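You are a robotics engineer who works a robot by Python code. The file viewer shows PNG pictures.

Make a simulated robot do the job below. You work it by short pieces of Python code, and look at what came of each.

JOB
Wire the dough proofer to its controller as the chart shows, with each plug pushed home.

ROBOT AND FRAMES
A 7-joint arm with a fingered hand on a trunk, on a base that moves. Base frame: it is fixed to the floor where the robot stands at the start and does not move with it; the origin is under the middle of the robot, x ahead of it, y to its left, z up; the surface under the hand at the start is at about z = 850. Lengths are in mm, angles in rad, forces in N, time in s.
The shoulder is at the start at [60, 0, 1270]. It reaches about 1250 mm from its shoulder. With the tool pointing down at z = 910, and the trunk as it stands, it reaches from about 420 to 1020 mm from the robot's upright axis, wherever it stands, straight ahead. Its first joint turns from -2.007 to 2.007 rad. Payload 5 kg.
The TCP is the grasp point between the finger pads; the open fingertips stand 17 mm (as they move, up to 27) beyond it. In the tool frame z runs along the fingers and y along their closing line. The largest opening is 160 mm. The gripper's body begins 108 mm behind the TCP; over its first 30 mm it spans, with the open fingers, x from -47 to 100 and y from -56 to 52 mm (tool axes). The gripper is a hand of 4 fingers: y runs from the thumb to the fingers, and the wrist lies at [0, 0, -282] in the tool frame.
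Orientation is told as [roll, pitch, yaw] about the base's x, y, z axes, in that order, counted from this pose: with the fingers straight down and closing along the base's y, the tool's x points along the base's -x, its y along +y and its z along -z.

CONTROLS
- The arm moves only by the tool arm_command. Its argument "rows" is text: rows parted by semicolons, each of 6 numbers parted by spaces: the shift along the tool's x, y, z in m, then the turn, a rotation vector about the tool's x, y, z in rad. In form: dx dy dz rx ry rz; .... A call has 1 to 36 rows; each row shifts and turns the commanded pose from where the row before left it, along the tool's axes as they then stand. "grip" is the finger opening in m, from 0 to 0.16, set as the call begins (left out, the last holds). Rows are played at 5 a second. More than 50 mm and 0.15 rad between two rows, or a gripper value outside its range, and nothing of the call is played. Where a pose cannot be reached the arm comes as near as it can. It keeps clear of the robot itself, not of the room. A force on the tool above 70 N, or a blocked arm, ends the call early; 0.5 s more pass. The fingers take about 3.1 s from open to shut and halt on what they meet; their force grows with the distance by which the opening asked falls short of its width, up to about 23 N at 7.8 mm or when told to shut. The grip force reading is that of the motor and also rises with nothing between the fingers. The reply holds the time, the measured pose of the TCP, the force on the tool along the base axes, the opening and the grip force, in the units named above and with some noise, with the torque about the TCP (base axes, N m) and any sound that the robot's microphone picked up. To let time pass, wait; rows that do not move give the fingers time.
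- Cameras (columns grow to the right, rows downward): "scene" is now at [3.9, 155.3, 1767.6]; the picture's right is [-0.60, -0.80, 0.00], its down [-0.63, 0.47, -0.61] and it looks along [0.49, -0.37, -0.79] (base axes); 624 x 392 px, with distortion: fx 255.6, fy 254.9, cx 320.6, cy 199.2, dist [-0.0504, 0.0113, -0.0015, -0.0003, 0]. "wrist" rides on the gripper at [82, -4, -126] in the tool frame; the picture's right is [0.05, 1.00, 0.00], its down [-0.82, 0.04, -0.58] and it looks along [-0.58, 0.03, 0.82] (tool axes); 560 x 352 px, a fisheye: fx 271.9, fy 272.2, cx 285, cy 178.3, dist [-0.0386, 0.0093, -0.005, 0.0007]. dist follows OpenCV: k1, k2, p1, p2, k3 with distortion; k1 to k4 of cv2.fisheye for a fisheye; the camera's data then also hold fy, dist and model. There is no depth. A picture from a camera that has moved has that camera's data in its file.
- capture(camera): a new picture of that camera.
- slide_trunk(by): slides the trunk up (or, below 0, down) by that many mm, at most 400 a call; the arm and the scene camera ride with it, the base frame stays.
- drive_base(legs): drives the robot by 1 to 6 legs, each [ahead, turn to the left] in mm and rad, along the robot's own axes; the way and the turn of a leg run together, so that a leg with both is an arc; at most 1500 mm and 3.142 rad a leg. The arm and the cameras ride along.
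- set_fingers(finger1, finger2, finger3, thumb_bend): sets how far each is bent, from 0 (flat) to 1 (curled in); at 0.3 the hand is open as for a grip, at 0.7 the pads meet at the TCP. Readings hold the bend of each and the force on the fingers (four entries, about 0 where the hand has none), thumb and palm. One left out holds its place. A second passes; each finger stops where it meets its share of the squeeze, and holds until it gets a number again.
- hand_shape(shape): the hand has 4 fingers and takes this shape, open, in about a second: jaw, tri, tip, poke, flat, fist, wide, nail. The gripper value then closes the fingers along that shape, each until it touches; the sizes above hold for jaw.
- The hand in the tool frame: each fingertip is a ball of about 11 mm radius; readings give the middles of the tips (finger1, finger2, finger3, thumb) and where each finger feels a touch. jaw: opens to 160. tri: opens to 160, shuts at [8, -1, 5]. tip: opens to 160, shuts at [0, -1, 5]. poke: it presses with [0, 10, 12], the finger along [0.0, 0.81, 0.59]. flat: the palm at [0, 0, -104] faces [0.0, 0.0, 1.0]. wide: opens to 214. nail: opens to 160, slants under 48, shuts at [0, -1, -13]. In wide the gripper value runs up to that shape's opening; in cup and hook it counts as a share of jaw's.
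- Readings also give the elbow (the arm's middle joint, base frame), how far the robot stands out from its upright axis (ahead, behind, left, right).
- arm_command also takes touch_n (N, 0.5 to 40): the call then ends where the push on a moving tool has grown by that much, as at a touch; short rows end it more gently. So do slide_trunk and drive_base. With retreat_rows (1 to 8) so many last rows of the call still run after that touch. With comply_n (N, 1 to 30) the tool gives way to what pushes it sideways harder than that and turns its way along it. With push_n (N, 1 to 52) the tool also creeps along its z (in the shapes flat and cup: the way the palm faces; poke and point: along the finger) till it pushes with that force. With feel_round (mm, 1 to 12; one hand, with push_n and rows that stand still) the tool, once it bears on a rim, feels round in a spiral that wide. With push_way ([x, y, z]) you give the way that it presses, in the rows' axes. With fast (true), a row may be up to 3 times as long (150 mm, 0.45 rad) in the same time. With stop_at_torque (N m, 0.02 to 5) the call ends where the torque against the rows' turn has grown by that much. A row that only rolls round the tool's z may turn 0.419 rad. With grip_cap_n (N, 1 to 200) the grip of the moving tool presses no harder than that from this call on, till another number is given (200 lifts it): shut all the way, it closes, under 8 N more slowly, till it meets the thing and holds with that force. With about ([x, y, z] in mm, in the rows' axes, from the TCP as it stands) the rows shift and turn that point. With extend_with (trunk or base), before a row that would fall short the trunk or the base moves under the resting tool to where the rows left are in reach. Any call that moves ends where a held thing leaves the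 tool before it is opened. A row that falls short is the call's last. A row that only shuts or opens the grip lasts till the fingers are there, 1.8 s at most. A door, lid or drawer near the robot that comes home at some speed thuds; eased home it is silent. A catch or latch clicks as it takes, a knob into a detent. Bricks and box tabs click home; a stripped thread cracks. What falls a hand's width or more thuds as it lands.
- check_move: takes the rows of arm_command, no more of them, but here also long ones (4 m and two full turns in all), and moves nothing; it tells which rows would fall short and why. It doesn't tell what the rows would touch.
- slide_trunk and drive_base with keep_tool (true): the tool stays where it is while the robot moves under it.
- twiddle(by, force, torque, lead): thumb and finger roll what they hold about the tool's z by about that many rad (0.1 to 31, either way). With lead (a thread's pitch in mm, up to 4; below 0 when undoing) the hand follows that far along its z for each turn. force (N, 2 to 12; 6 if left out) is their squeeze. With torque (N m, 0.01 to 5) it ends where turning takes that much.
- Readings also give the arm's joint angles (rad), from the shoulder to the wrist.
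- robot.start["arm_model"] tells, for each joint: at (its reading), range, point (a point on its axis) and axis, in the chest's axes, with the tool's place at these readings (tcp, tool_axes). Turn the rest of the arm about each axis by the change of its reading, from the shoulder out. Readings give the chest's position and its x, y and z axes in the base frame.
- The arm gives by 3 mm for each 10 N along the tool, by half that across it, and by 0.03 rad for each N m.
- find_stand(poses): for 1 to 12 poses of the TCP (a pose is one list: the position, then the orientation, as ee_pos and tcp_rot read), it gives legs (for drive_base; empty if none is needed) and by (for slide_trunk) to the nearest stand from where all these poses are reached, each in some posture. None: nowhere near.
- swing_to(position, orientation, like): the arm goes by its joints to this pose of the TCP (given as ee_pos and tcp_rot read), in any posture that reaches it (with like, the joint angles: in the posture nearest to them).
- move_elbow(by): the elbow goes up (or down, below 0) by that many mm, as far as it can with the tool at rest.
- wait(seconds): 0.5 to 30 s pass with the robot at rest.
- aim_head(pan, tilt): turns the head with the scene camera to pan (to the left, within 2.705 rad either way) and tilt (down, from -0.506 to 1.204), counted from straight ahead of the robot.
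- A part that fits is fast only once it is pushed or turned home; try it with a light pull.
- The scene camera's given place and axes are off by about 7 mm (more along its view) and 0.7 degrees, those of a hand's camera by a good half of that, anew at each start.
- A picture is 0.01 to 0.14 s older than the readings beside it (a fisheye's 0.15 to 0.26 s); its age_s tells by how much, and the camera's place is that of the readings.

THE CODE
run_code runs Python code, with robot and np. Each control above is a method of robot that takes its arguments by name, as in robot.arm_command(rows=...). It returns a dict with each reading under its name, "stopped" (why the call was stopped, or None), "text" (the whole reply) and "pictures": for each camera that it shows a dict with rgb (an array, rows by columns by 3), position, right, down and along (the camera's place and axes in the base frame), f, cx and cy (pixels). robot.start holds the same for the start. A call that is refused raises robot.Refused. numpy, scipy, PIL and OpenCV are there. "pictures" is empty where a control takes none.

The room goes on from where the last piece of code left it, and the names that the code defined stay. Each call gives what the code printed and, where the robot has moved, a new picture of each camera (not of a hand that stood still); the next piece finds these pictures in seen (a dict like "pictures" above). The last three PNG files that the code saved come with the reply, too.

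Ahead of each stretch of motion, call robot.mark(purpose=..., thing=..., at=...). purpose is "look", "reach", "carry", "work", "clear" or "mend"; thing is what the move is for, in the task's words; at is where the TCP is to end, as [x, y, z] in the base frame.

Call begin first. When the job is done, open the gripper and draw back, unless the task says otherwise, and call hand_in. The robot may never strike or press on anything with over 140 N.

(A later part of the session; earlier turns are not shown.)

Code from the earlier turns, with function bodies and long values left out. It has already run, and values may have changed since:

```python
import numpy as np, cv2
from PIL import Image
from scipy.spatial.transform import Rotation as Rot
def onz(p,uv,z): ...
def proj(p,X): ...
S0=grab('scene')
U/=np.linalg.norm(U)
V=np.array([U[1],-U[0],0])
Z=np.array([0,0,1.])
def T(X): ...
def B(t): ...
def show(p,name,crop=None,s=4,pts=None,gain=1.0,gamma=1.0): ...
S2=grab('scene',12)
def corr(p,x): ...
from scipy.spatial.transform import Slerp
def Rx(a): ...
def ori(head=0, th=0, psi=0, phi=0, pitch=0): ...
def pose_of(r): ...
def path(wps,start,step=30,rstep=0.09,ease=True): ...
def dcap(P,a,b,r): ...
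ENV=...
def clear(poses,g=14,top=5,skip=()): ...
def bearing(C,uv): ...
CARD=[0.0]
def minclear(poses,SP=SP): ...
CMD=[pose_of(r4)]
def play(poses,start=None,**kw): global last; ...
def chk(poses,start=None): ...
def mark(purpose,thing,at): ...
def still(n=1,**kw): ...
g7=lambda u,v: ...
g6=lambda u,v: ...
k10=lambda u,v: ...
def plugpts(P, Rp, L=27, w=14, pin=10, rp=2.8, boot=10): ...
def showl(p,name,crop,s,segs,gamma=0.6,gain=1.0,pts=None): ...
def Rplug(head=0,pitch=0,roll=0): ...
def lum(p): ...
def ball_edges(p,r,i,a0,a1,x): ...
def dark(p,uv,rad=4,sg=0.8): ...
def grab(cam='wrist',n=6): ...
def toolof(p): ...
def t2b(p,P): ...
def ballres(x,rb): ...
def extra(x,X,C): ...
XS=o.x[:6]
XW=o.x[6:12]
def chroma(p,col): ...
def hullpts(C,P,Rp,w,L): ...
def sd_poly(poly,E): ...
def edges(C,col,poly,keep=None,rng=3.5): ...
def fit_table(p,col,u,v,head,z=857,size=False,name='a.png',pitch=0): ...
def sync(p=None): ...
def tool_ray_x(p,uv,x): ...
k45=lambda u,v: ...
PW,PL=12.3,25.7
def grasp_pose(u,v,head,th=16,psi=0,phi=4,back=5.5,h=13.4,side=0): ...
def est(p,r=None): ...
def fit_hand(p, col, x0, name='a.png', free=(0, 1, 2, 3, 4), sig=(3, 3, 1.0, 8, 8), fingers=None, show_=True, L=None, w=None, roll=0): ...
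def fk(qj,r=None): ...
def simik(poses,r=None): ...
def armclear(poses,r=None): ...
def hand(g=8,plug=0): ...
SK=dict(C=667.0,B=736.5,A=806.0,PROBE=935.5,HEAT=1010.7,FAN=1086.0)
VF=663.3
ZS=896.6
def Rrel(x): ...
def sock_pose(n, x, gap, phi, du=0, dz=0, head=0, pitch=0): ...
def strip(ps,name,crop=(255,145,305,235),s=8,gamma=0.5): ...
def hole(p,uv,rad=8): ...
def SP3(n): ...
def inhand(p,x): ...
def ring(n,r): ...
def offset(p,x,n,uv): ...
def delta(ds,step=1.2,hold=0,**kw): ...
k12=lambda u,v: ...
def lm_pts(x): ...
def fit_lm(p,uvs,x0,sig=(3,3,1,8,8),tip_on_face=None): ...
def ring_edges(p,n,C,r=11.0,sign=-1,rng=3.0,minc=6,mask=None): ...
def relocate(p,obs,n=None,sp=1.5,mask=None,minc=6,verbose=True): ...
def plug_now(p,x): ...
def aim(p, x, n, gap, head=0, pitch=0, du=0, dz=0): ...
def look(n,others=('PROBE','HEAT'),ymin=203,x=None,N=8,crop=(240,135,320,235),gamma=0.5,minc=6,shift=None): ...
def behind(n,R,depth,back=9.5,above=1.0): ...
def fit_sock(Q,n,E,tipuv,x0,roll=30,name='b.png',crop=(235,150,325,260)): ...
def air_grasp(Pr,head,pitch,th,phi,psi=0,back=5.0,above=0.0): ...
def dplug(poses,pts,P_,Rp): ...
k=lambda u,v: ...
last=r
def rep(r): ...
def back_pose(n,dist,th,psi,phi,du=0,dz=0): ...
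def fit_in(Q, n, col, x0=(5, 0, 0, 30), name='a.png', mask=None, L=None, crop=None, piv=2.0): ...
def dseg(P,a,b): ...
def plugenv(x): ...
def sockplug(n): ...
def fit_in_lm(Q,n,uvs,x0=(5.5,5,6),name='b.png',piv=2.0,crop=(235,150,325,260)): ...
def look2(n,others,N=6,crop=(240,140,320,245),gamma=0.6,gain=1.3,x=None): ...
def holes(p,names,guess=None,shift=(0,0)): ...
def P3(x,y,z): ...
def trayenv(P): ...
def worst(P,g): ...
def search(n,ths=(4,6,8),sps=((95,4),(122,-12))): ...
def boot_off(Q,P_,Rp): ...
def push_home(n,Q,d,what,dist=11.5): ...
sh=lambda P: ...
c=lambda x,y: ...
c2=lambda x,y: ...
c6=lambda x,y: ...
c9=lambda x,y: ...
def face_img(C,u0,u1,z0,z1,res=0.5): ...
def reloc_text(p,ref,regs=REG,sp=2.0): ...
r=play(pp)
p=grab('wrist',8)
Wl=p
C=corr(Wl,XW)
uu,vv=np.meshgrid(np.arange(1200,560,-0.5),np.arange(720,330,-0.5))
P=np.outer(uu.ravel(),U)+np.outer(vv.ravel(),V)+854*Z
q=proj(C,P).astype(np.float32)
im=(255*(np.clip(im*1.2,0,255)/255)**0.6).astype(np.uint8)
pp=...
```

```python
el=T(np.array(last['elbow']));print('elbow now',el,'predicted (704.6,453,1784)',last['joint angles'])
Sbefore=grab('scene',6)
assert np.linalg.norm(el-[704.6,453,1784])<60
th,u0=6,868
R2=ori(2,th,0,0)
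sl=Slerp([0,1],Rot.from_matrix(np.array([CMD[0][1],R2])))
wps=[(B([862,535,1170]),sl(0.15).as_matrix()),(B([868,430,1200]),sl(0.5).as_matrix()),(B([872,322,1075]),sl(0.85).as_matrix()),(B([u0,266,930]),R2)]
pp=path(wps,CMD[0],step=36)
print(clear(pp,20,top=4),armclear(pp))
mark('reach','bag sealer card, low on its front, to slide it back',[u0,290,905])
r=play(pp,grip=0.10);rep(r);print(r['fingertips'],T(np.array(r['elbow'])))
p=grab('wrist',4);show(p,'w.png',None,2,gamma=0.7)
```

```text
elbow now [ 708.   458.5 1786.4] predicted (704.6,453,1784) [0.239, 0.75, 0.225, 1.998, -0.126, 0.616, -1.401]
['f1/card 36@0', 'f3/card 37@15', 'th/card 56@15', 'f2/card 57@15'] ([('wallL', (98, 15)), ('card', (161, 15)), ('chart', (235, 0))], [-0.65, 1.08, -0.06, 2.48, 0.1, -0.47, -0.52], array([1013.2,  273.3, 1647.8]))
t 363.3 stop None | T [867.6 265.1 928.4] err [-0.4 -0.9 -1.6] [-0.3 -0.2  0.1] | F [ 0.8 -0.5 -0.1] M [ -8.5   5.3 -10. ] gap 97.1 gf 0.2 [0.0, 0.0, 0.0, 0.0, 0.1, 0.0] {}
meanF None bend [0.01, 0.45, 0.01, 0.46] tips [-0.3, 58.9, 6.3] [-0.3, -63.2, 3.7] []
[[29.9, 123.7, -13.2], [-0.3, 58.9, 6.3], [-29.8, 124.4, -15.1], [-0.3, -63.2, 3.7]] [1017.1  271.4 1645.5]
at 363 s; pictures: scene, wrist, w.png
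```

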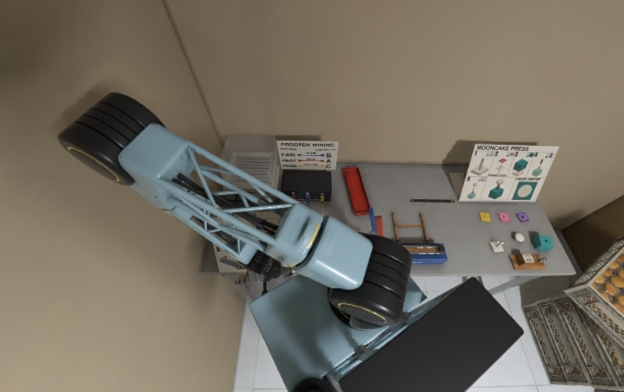

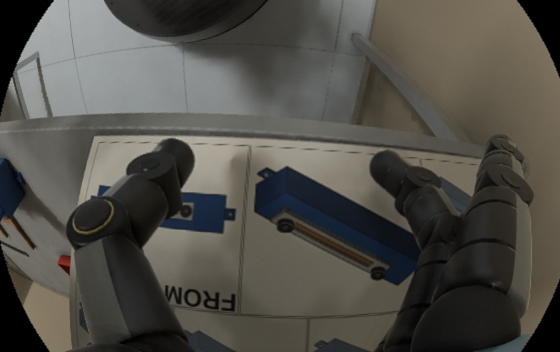

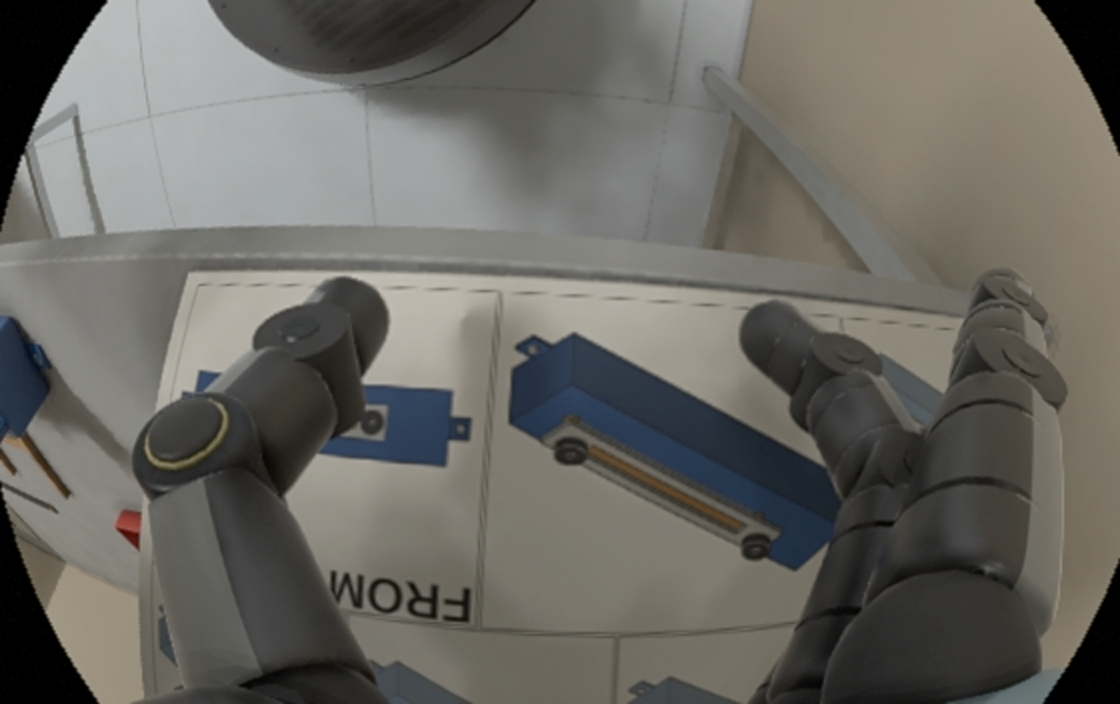

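```python
C=corr(p,XW)
for px in [(95,136.5),(250,137.5),(350,143),(470,158)]:
    print(T(onz(C,px,857)))
nrm=np.array([0,-0.867,0.498]);P0=np.array([896,298,858.])
tips=np.array([[-0.3,-63.2,3.7,12.3],[-0.3,58.9,6.3,11],[-29.8,124.4,-15.1,11]])
for hd in (2,3,4,5):
    R2=ori(hd,6,0,0);q=B([868,290,895])
    P=T(tips[:,:3]@R2.T+q);print(hd,((P-P0)@nrm-tips[:,3]-1.5)/0.867,P[:,2],P[:,0])
```

```text
[687.6 299.8 857. ]
[843.1 294.6 857. ]
[925.3 291.5 857. ]
[1059.9  290.   857. ]
2 [ 8.3 12.4  1.6] [891.4 888.8 913.1] [804.9 926.9 993.3]
3 [ 7.2 13.4  3.7] [891.4 888.8 913.1] [804.9 926.9 993.7]
4 [ 6.1 14.4  5.9] [891.4 888.8 913.1] [805.  926.8 994.1]
5 [ 5.  15.4  8.1] [891.4 888.8 913.1] [805.1 926.8 994.4]
at 363 s; pictures: none, as the robot has not moved
```

```python
CMD[0]=pose_of(last)
R2=ori(4,6,0,0)
pp=path([(B([868,274,903]),R2),(B([868,288,895]),R2)],CMD[0],step=12,ease=False)
pp+=path([(B([868,373,895]),R2)],pp[-1],step=6,ease=False)
print(armclear(pp))
mark('work','slide the bag sealer card back to its place',[868,373,895])
r=play(pp,touch_n=8);rep(r)
p=grab('wrist',4);show(p,'w.png',None,2,gamma=0.7)
```

```text
([('card', (51, 18)), ('wallL', (91, 2)), ('lever', (252, 18))], [-0.45, 1.13, -0.12, 2.33, -0.08, -0.38, -0.6], array([ 978. ,  360.1, 1624. ]))
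t 368.9 stop None | T [869.5 373.4 896.4] err [1.5 0.4 1.4] [-0.  -0.1 -0.1] | F [ 0.6 -1.9  2.4] M [ -7.6 -30.7 -50. ] gap 99.7 gf 0.0 [0.0, 0.1, 0.6, 0.0, 2.4, 0.0] {'touch': [None, None, [-37.9, 121.8, -6.7], [-8.5, -70.2, 16.7]]}
meanF None bend [0.01, 0.45, 0.02, 0.45] tips [-0.3, 58.9, 6.3] [-0.3, -63.2, 3.7] []
at 369 s; pictures: scene, wrist, w.png
```

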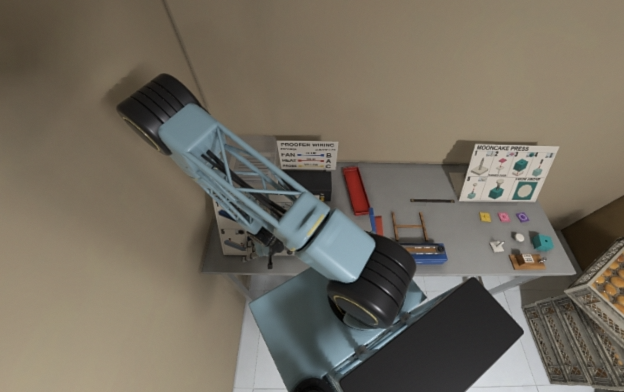

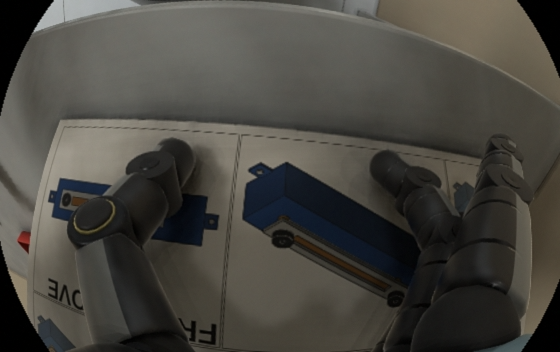

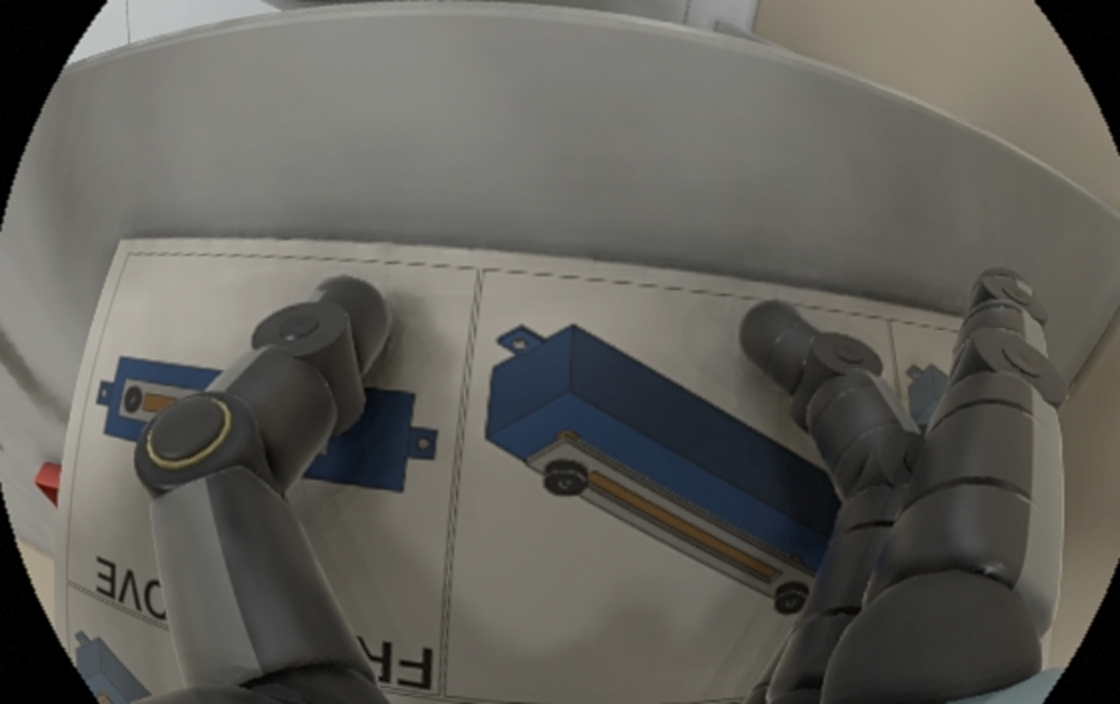

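```python
C=corr(p,XW)
for px in [(60.5,120),(200,122.5),(300,131),(470,155.5)]:
    print(T(onz(C,px,857)))
CARD[0]=2
CMD[0]=pose_of(last)
Rf=ori(0,0,0,0)
sl=Slerp([0,1],Rot.from_matrix(np.array([CMD[0][1],Rf])))
wps=[(B([869,350,930]),sl(0).as_matrix()),(B([870,385,1060]),sl(0.2).as_matrix()),(B([874,460,1195]),sl(0.6).as_matrix()),(B([880,560,1240]),Rf)]
pp=path(wps,CMD[0],step=36)
def clear_open(pp):
    out=[]
    tp=np.array([[0,-93,4,13],[0,91,6,12],[0,-63,4,13],[0,59,6,12],[-30,124,-15,12],[30,124,-15,12]],float)
    for q,R in pp:
        P=T(tp[:,:3]@R.T+q);out.append(round(min((ENV[e](P)-tp[:,3]).min() for e in ('card','hood','chart','wallL'))))
    return out
print(clear_open(pp),clear(pp[1:],20,top=4),armclear(pp));chk(pp)
```

```text
[681.1 374.6 857. ]
[812.7 373.4 857. ]
[879.3 373.  857. ]
[1024.7  370.5  857. ]
[10, 32, 46, 55, 61, 67, 72, 75, 76, 81, 81, 84, 93, 102, 107] ['f3/card 33@0', 'th/card 47@0', 'f2/card 50@0', 'f2/foot 74@0'] ([('card', (131, 0)), ('wallL', (132, 0)), ('lever', (255, 0))], [0.08, 0.44, 0.12, 2.12, -0.09, 0.59, -0.9], array([ 703.2,  329.1, 1881.8]))
every row is in reach
fingertips at the last pose, as now bent (base frame): [[984.0, 561.0, 1254.0], [975.0, 491.0, 1233.0], [1034.0, 528.0, 1252.0], [909.0, 388.0, 1235.0]]
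at 369 s; pictures: scene, wrist
```

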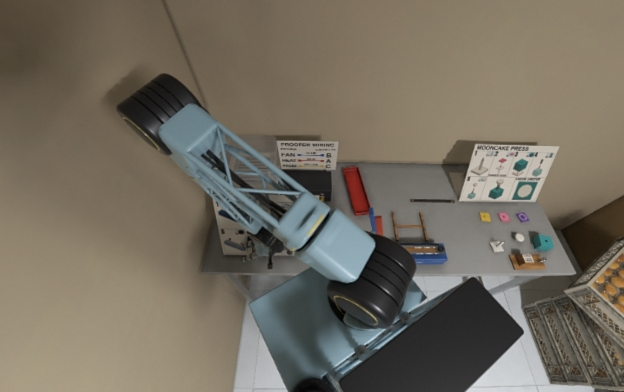

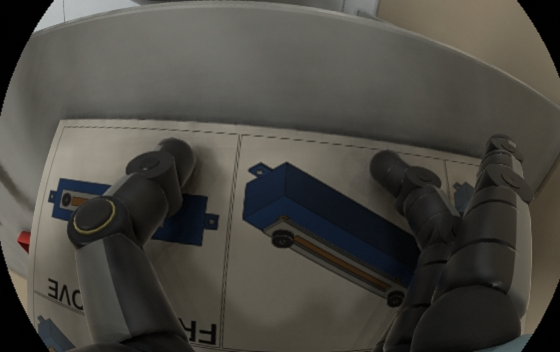

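```python
mark('clear','bag sealer card; hand clear of the work',[880,560,1240])
r=play(pp,grip=0.16);rep(r)
p=grab('wrist',10);Wf=p
show(p,'w.png',(140,30,440,190),5,gamma=0.6,gain=1.2)
C=corr(p,XW);segs=[]
for n_ in SK: segs+=plugpts(B([SK[n_],VF-PL,ZS]),Rplug(0),L=PL,w=PW,rp=2.0)[:]
ims=[]
for n_ in ['C','B','A','PROBE','HEAT','FAN']:
    c_=proj(C,B([SK[n_],VF-14,ZS])).astype(int);cr=np.array((c_[0]-12,c_[1]-18,c_[0]+12,c_[1]+18))
    showl(C,'a.png',cr,11,[np.array([B([SK[n_]+s,VF-PL,ZS]) for s in (-12,-8)]),np.array([B([SK[n_]+s,VF-PL,ZS]) for s in (12,8)]),np.array([B([SK[n_]+s,VF,ZS]) for s in (-12,-8)]),np.array([B([SK[n_]+s,VF,ZS]) for s in (12,8)])],gamma=0.6,gain=1.3)
    ims.append(np.array(Image.open('a.png')))
Image.fromarray(np.hstack(ims)).save('a.png')
ps=grab('scene',6);show(ps,'s.png',(180,110,600,300),3,gamma=0.8)
```

```text
t 372.3 stop None | T [ 876.3  560.6 1238.2] err [-3.7  0.6 -1.8] [ 0.1  0.3 -0.1] | F [-0.6 -0.1 -1.1] M [ 8.5 -5.3  0. ] gap 159.5 gf 0.1 [0.0, 0.0, 0.1, 0.0, 0.0, 0.1] {}
meanF None bend [0.01, 0.3, 0.01, 0.3] tips [-0.3, 90.2, 6.9] [-0.4, -91.6, 4.7] []
at 372 s; pictures: scene, wrist, w.png, a.png, s.png
```

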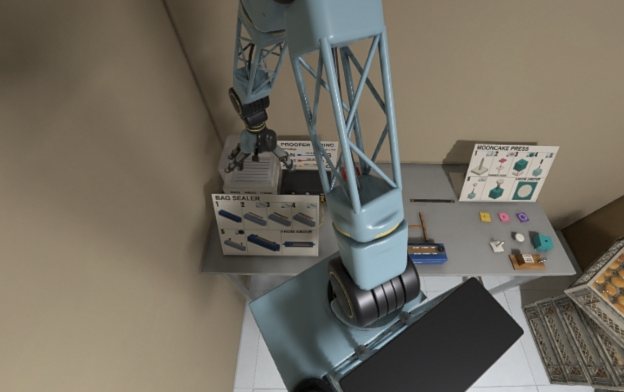

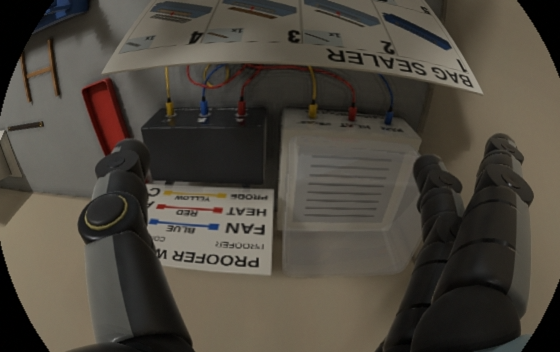

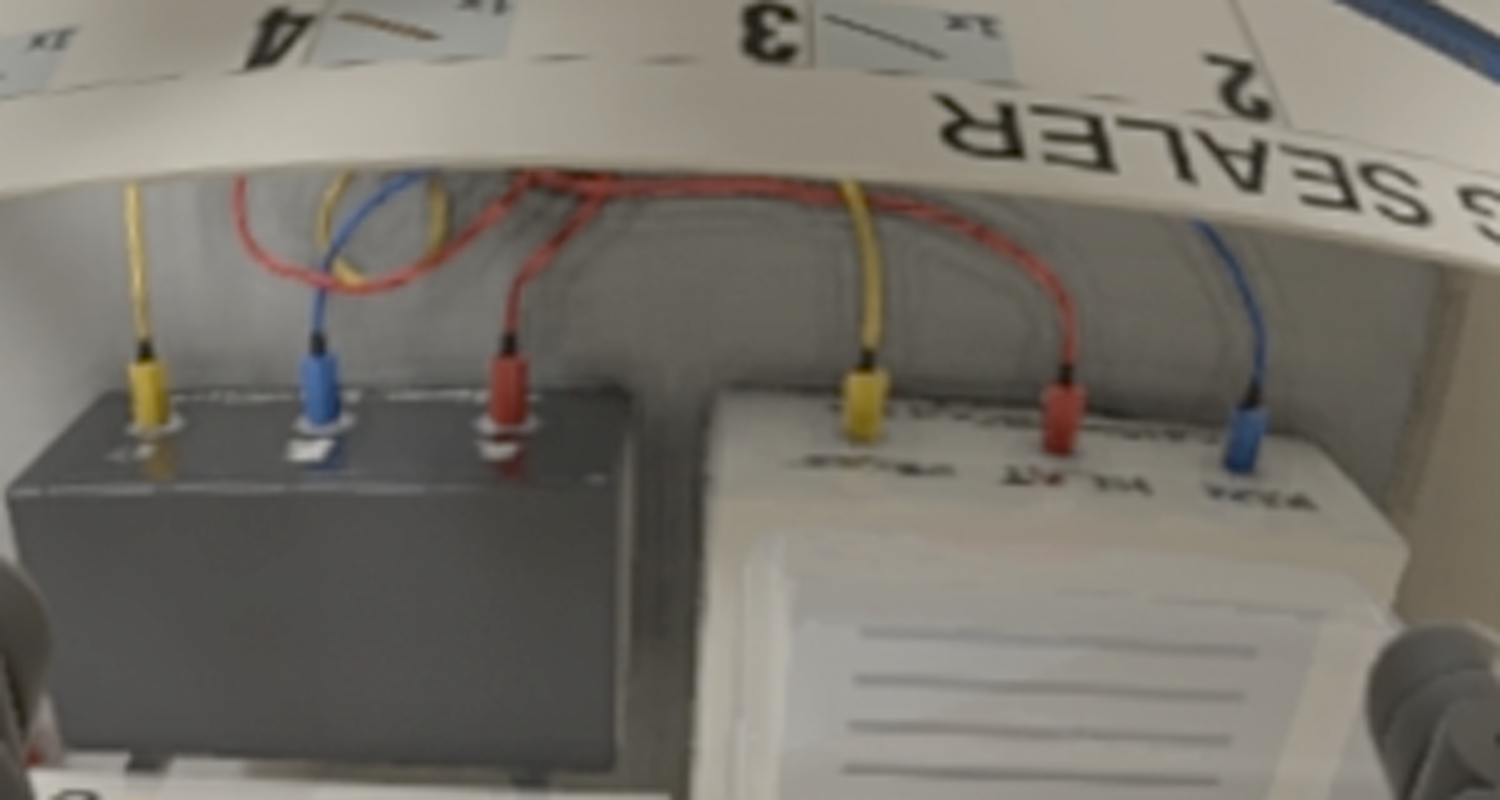

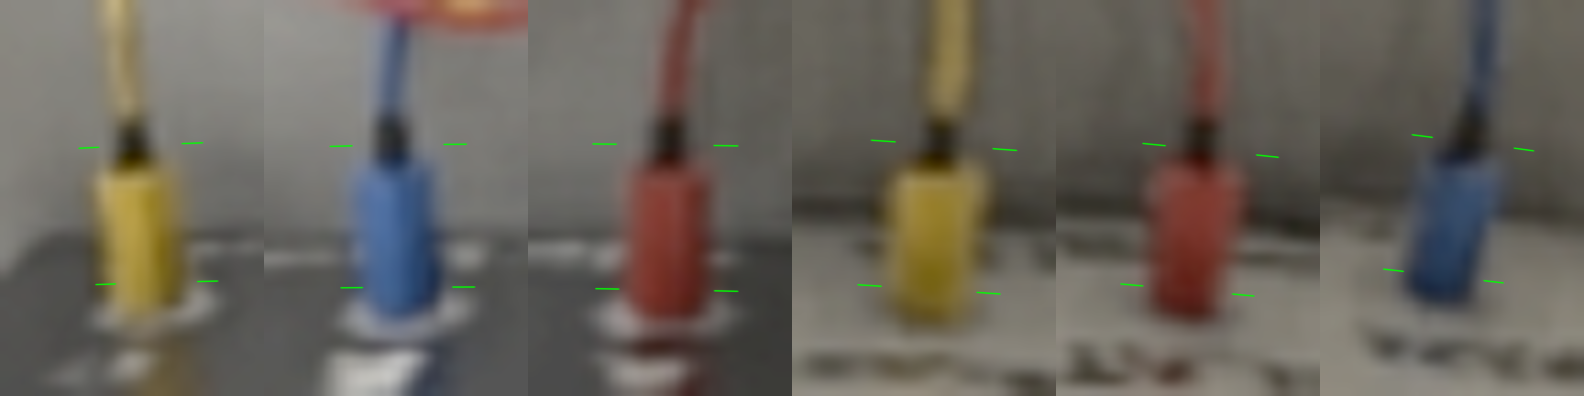

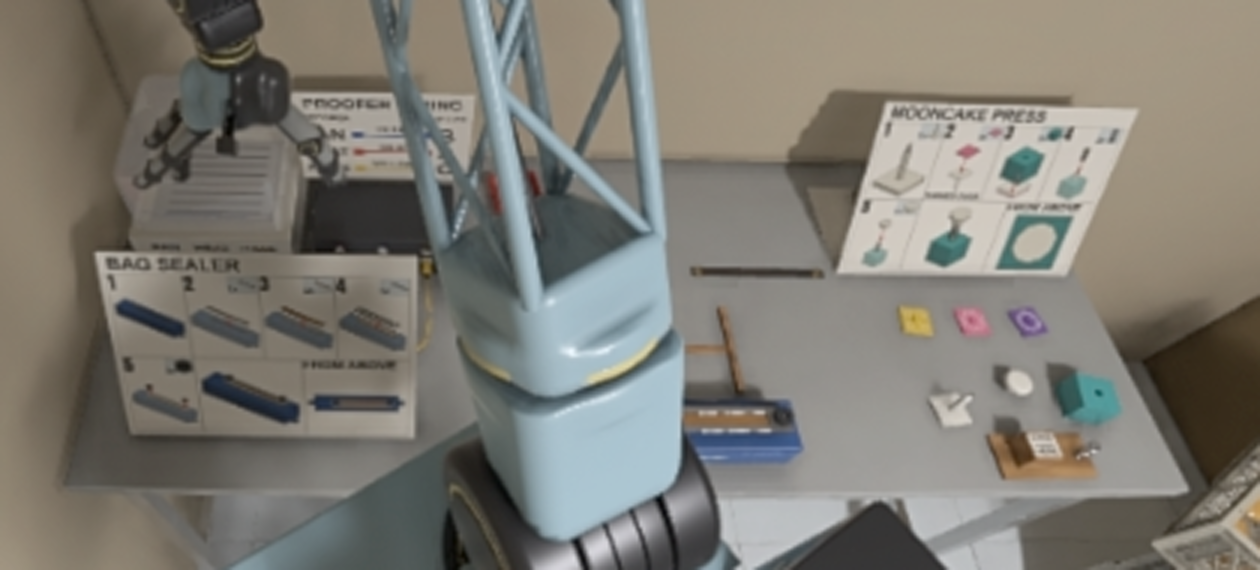

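```python
def ortho(s,X_,z=855):
    C=corr(s,X_);uu,vv=np.meshgrid(np.arange(1200,-480,-1.2),np.arange(940,280,-1.2));P=np.outer(uu.ravel(),U)+np.outer(vv.ravel(),V)+z*Z
    q=proj(C,P).astype(np.float32);im=cv2.remap(C['rgb'],q[:,0].reshape(uu.shape),q[:,1].reshape(uu.shape),cv2.INTER_CUBIC)
    im=(255*(im/255)**0.75).astype(np.uint8)
    for u_ in range(-400,1200,100): cv2.line(im,(int((1200-u_)/1.2),0),(int((1200-u_)/1.2),im.shape[0]),(0,255,0),1)
    for v_ in range(300,940,100): cv2.line(im,(0,int((940-v_)/1.2)),(im.shape[1],int((940-v_)/1.2)),(0,255,0),1)
    return im
for nm in ['S0','S1','S2','S3','S4','S7','S8','S9']: print(nm,T(np.array(globals()[nm]['position'])))
Image.fromarray(np.vstack([ortho(S0,XS),ortho(S2,XS)])).save('a.png')
Image.fromarray(np.vstack([ortho(ps,XS),ortho(Wf,XW)])).save('b.png')
```

```text
S0 [ 133.3  -79.7 1767.6]
S1 [ 213.9 -158.7 1760.9]
S2 [ 691.5  -28.  1939.9]
S3 [ 691.5  -28.  1939.9]
S4 [ 691.5  -28.  1939.9]
S7 [ 691.9  -27.8 1940.2]
S8 [ 691.6  -27.7 1940.2]
S9 [ 691.6  -27.8 1940.2]
at 372 s; pictures: a.png, b.png
```

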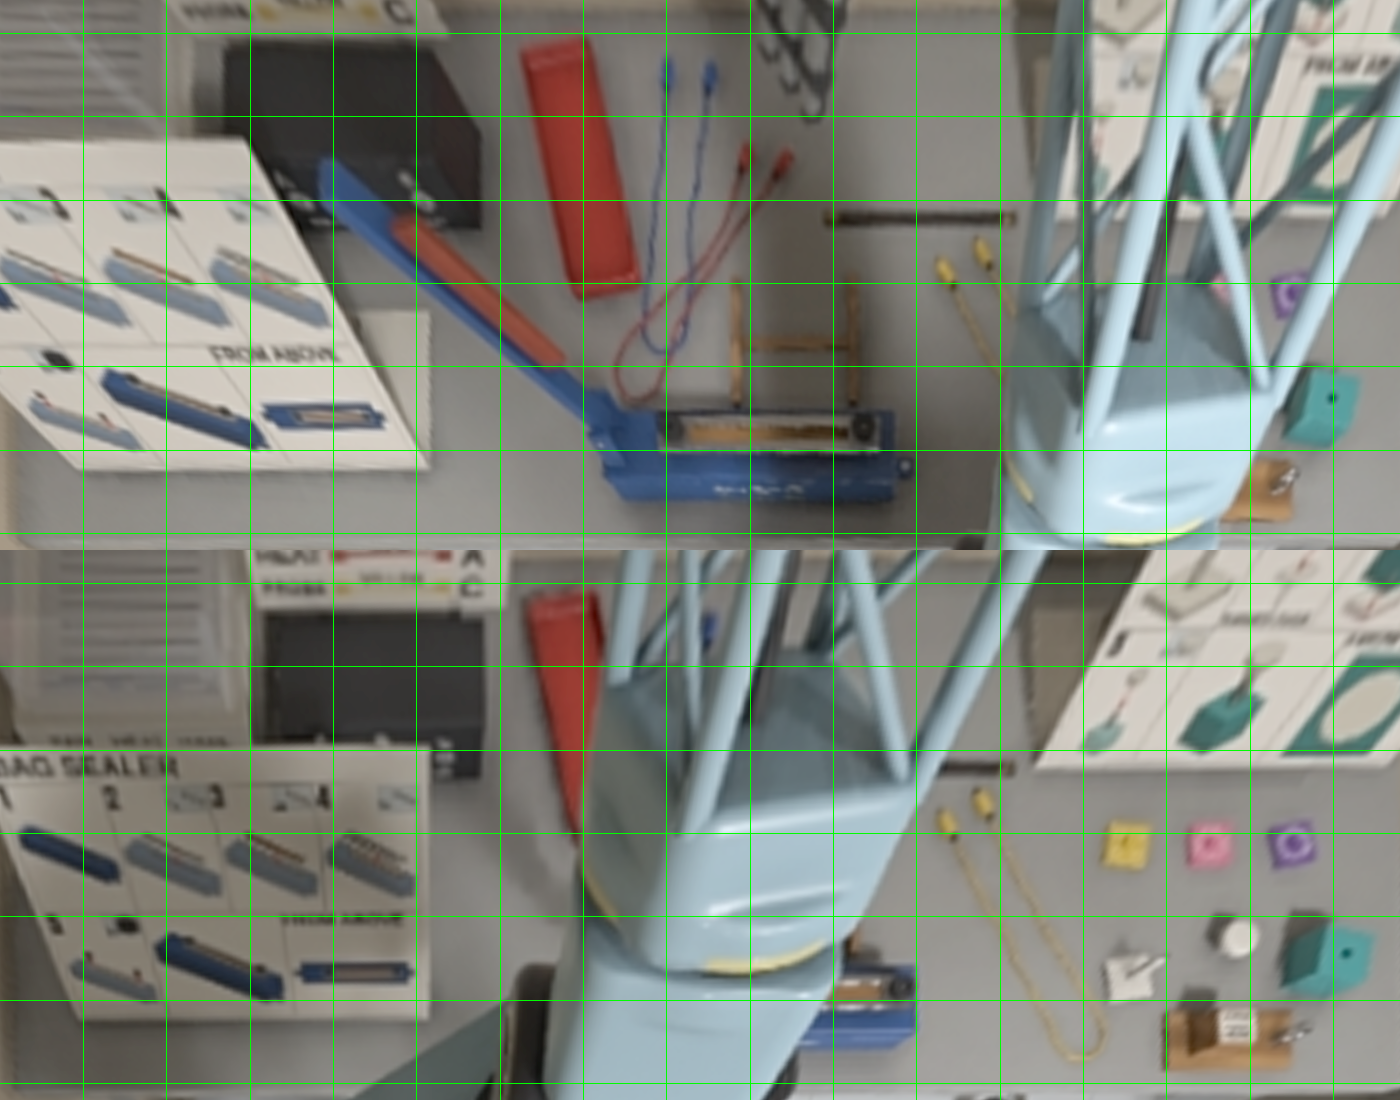

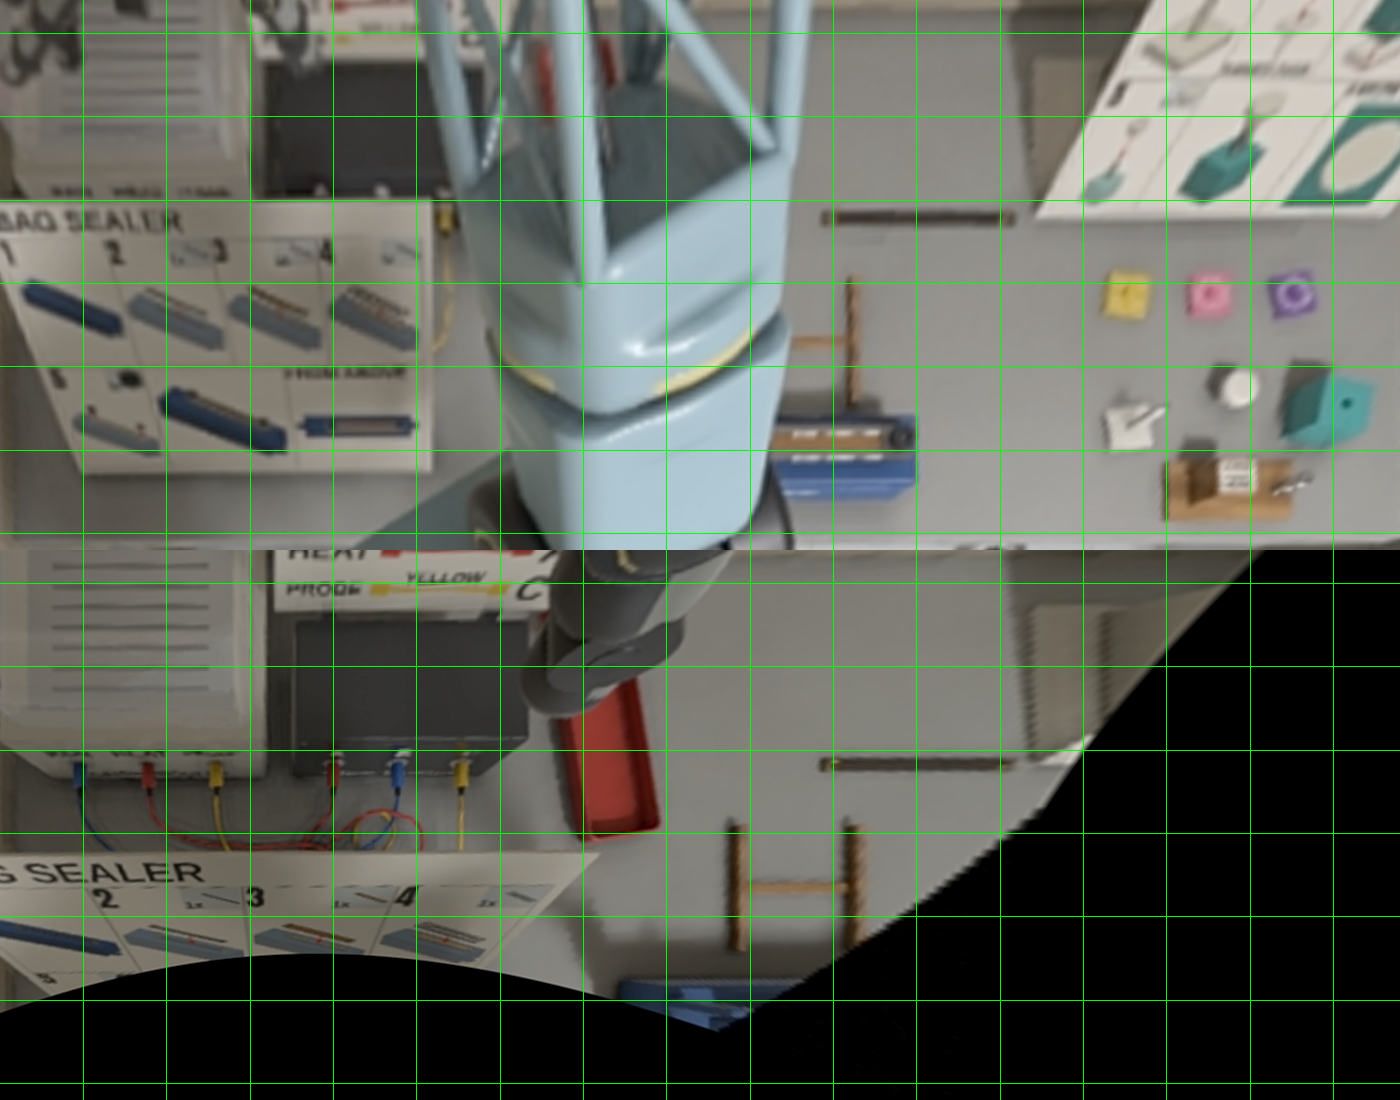

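Request:
hand_in()

```text
Handed in.
```

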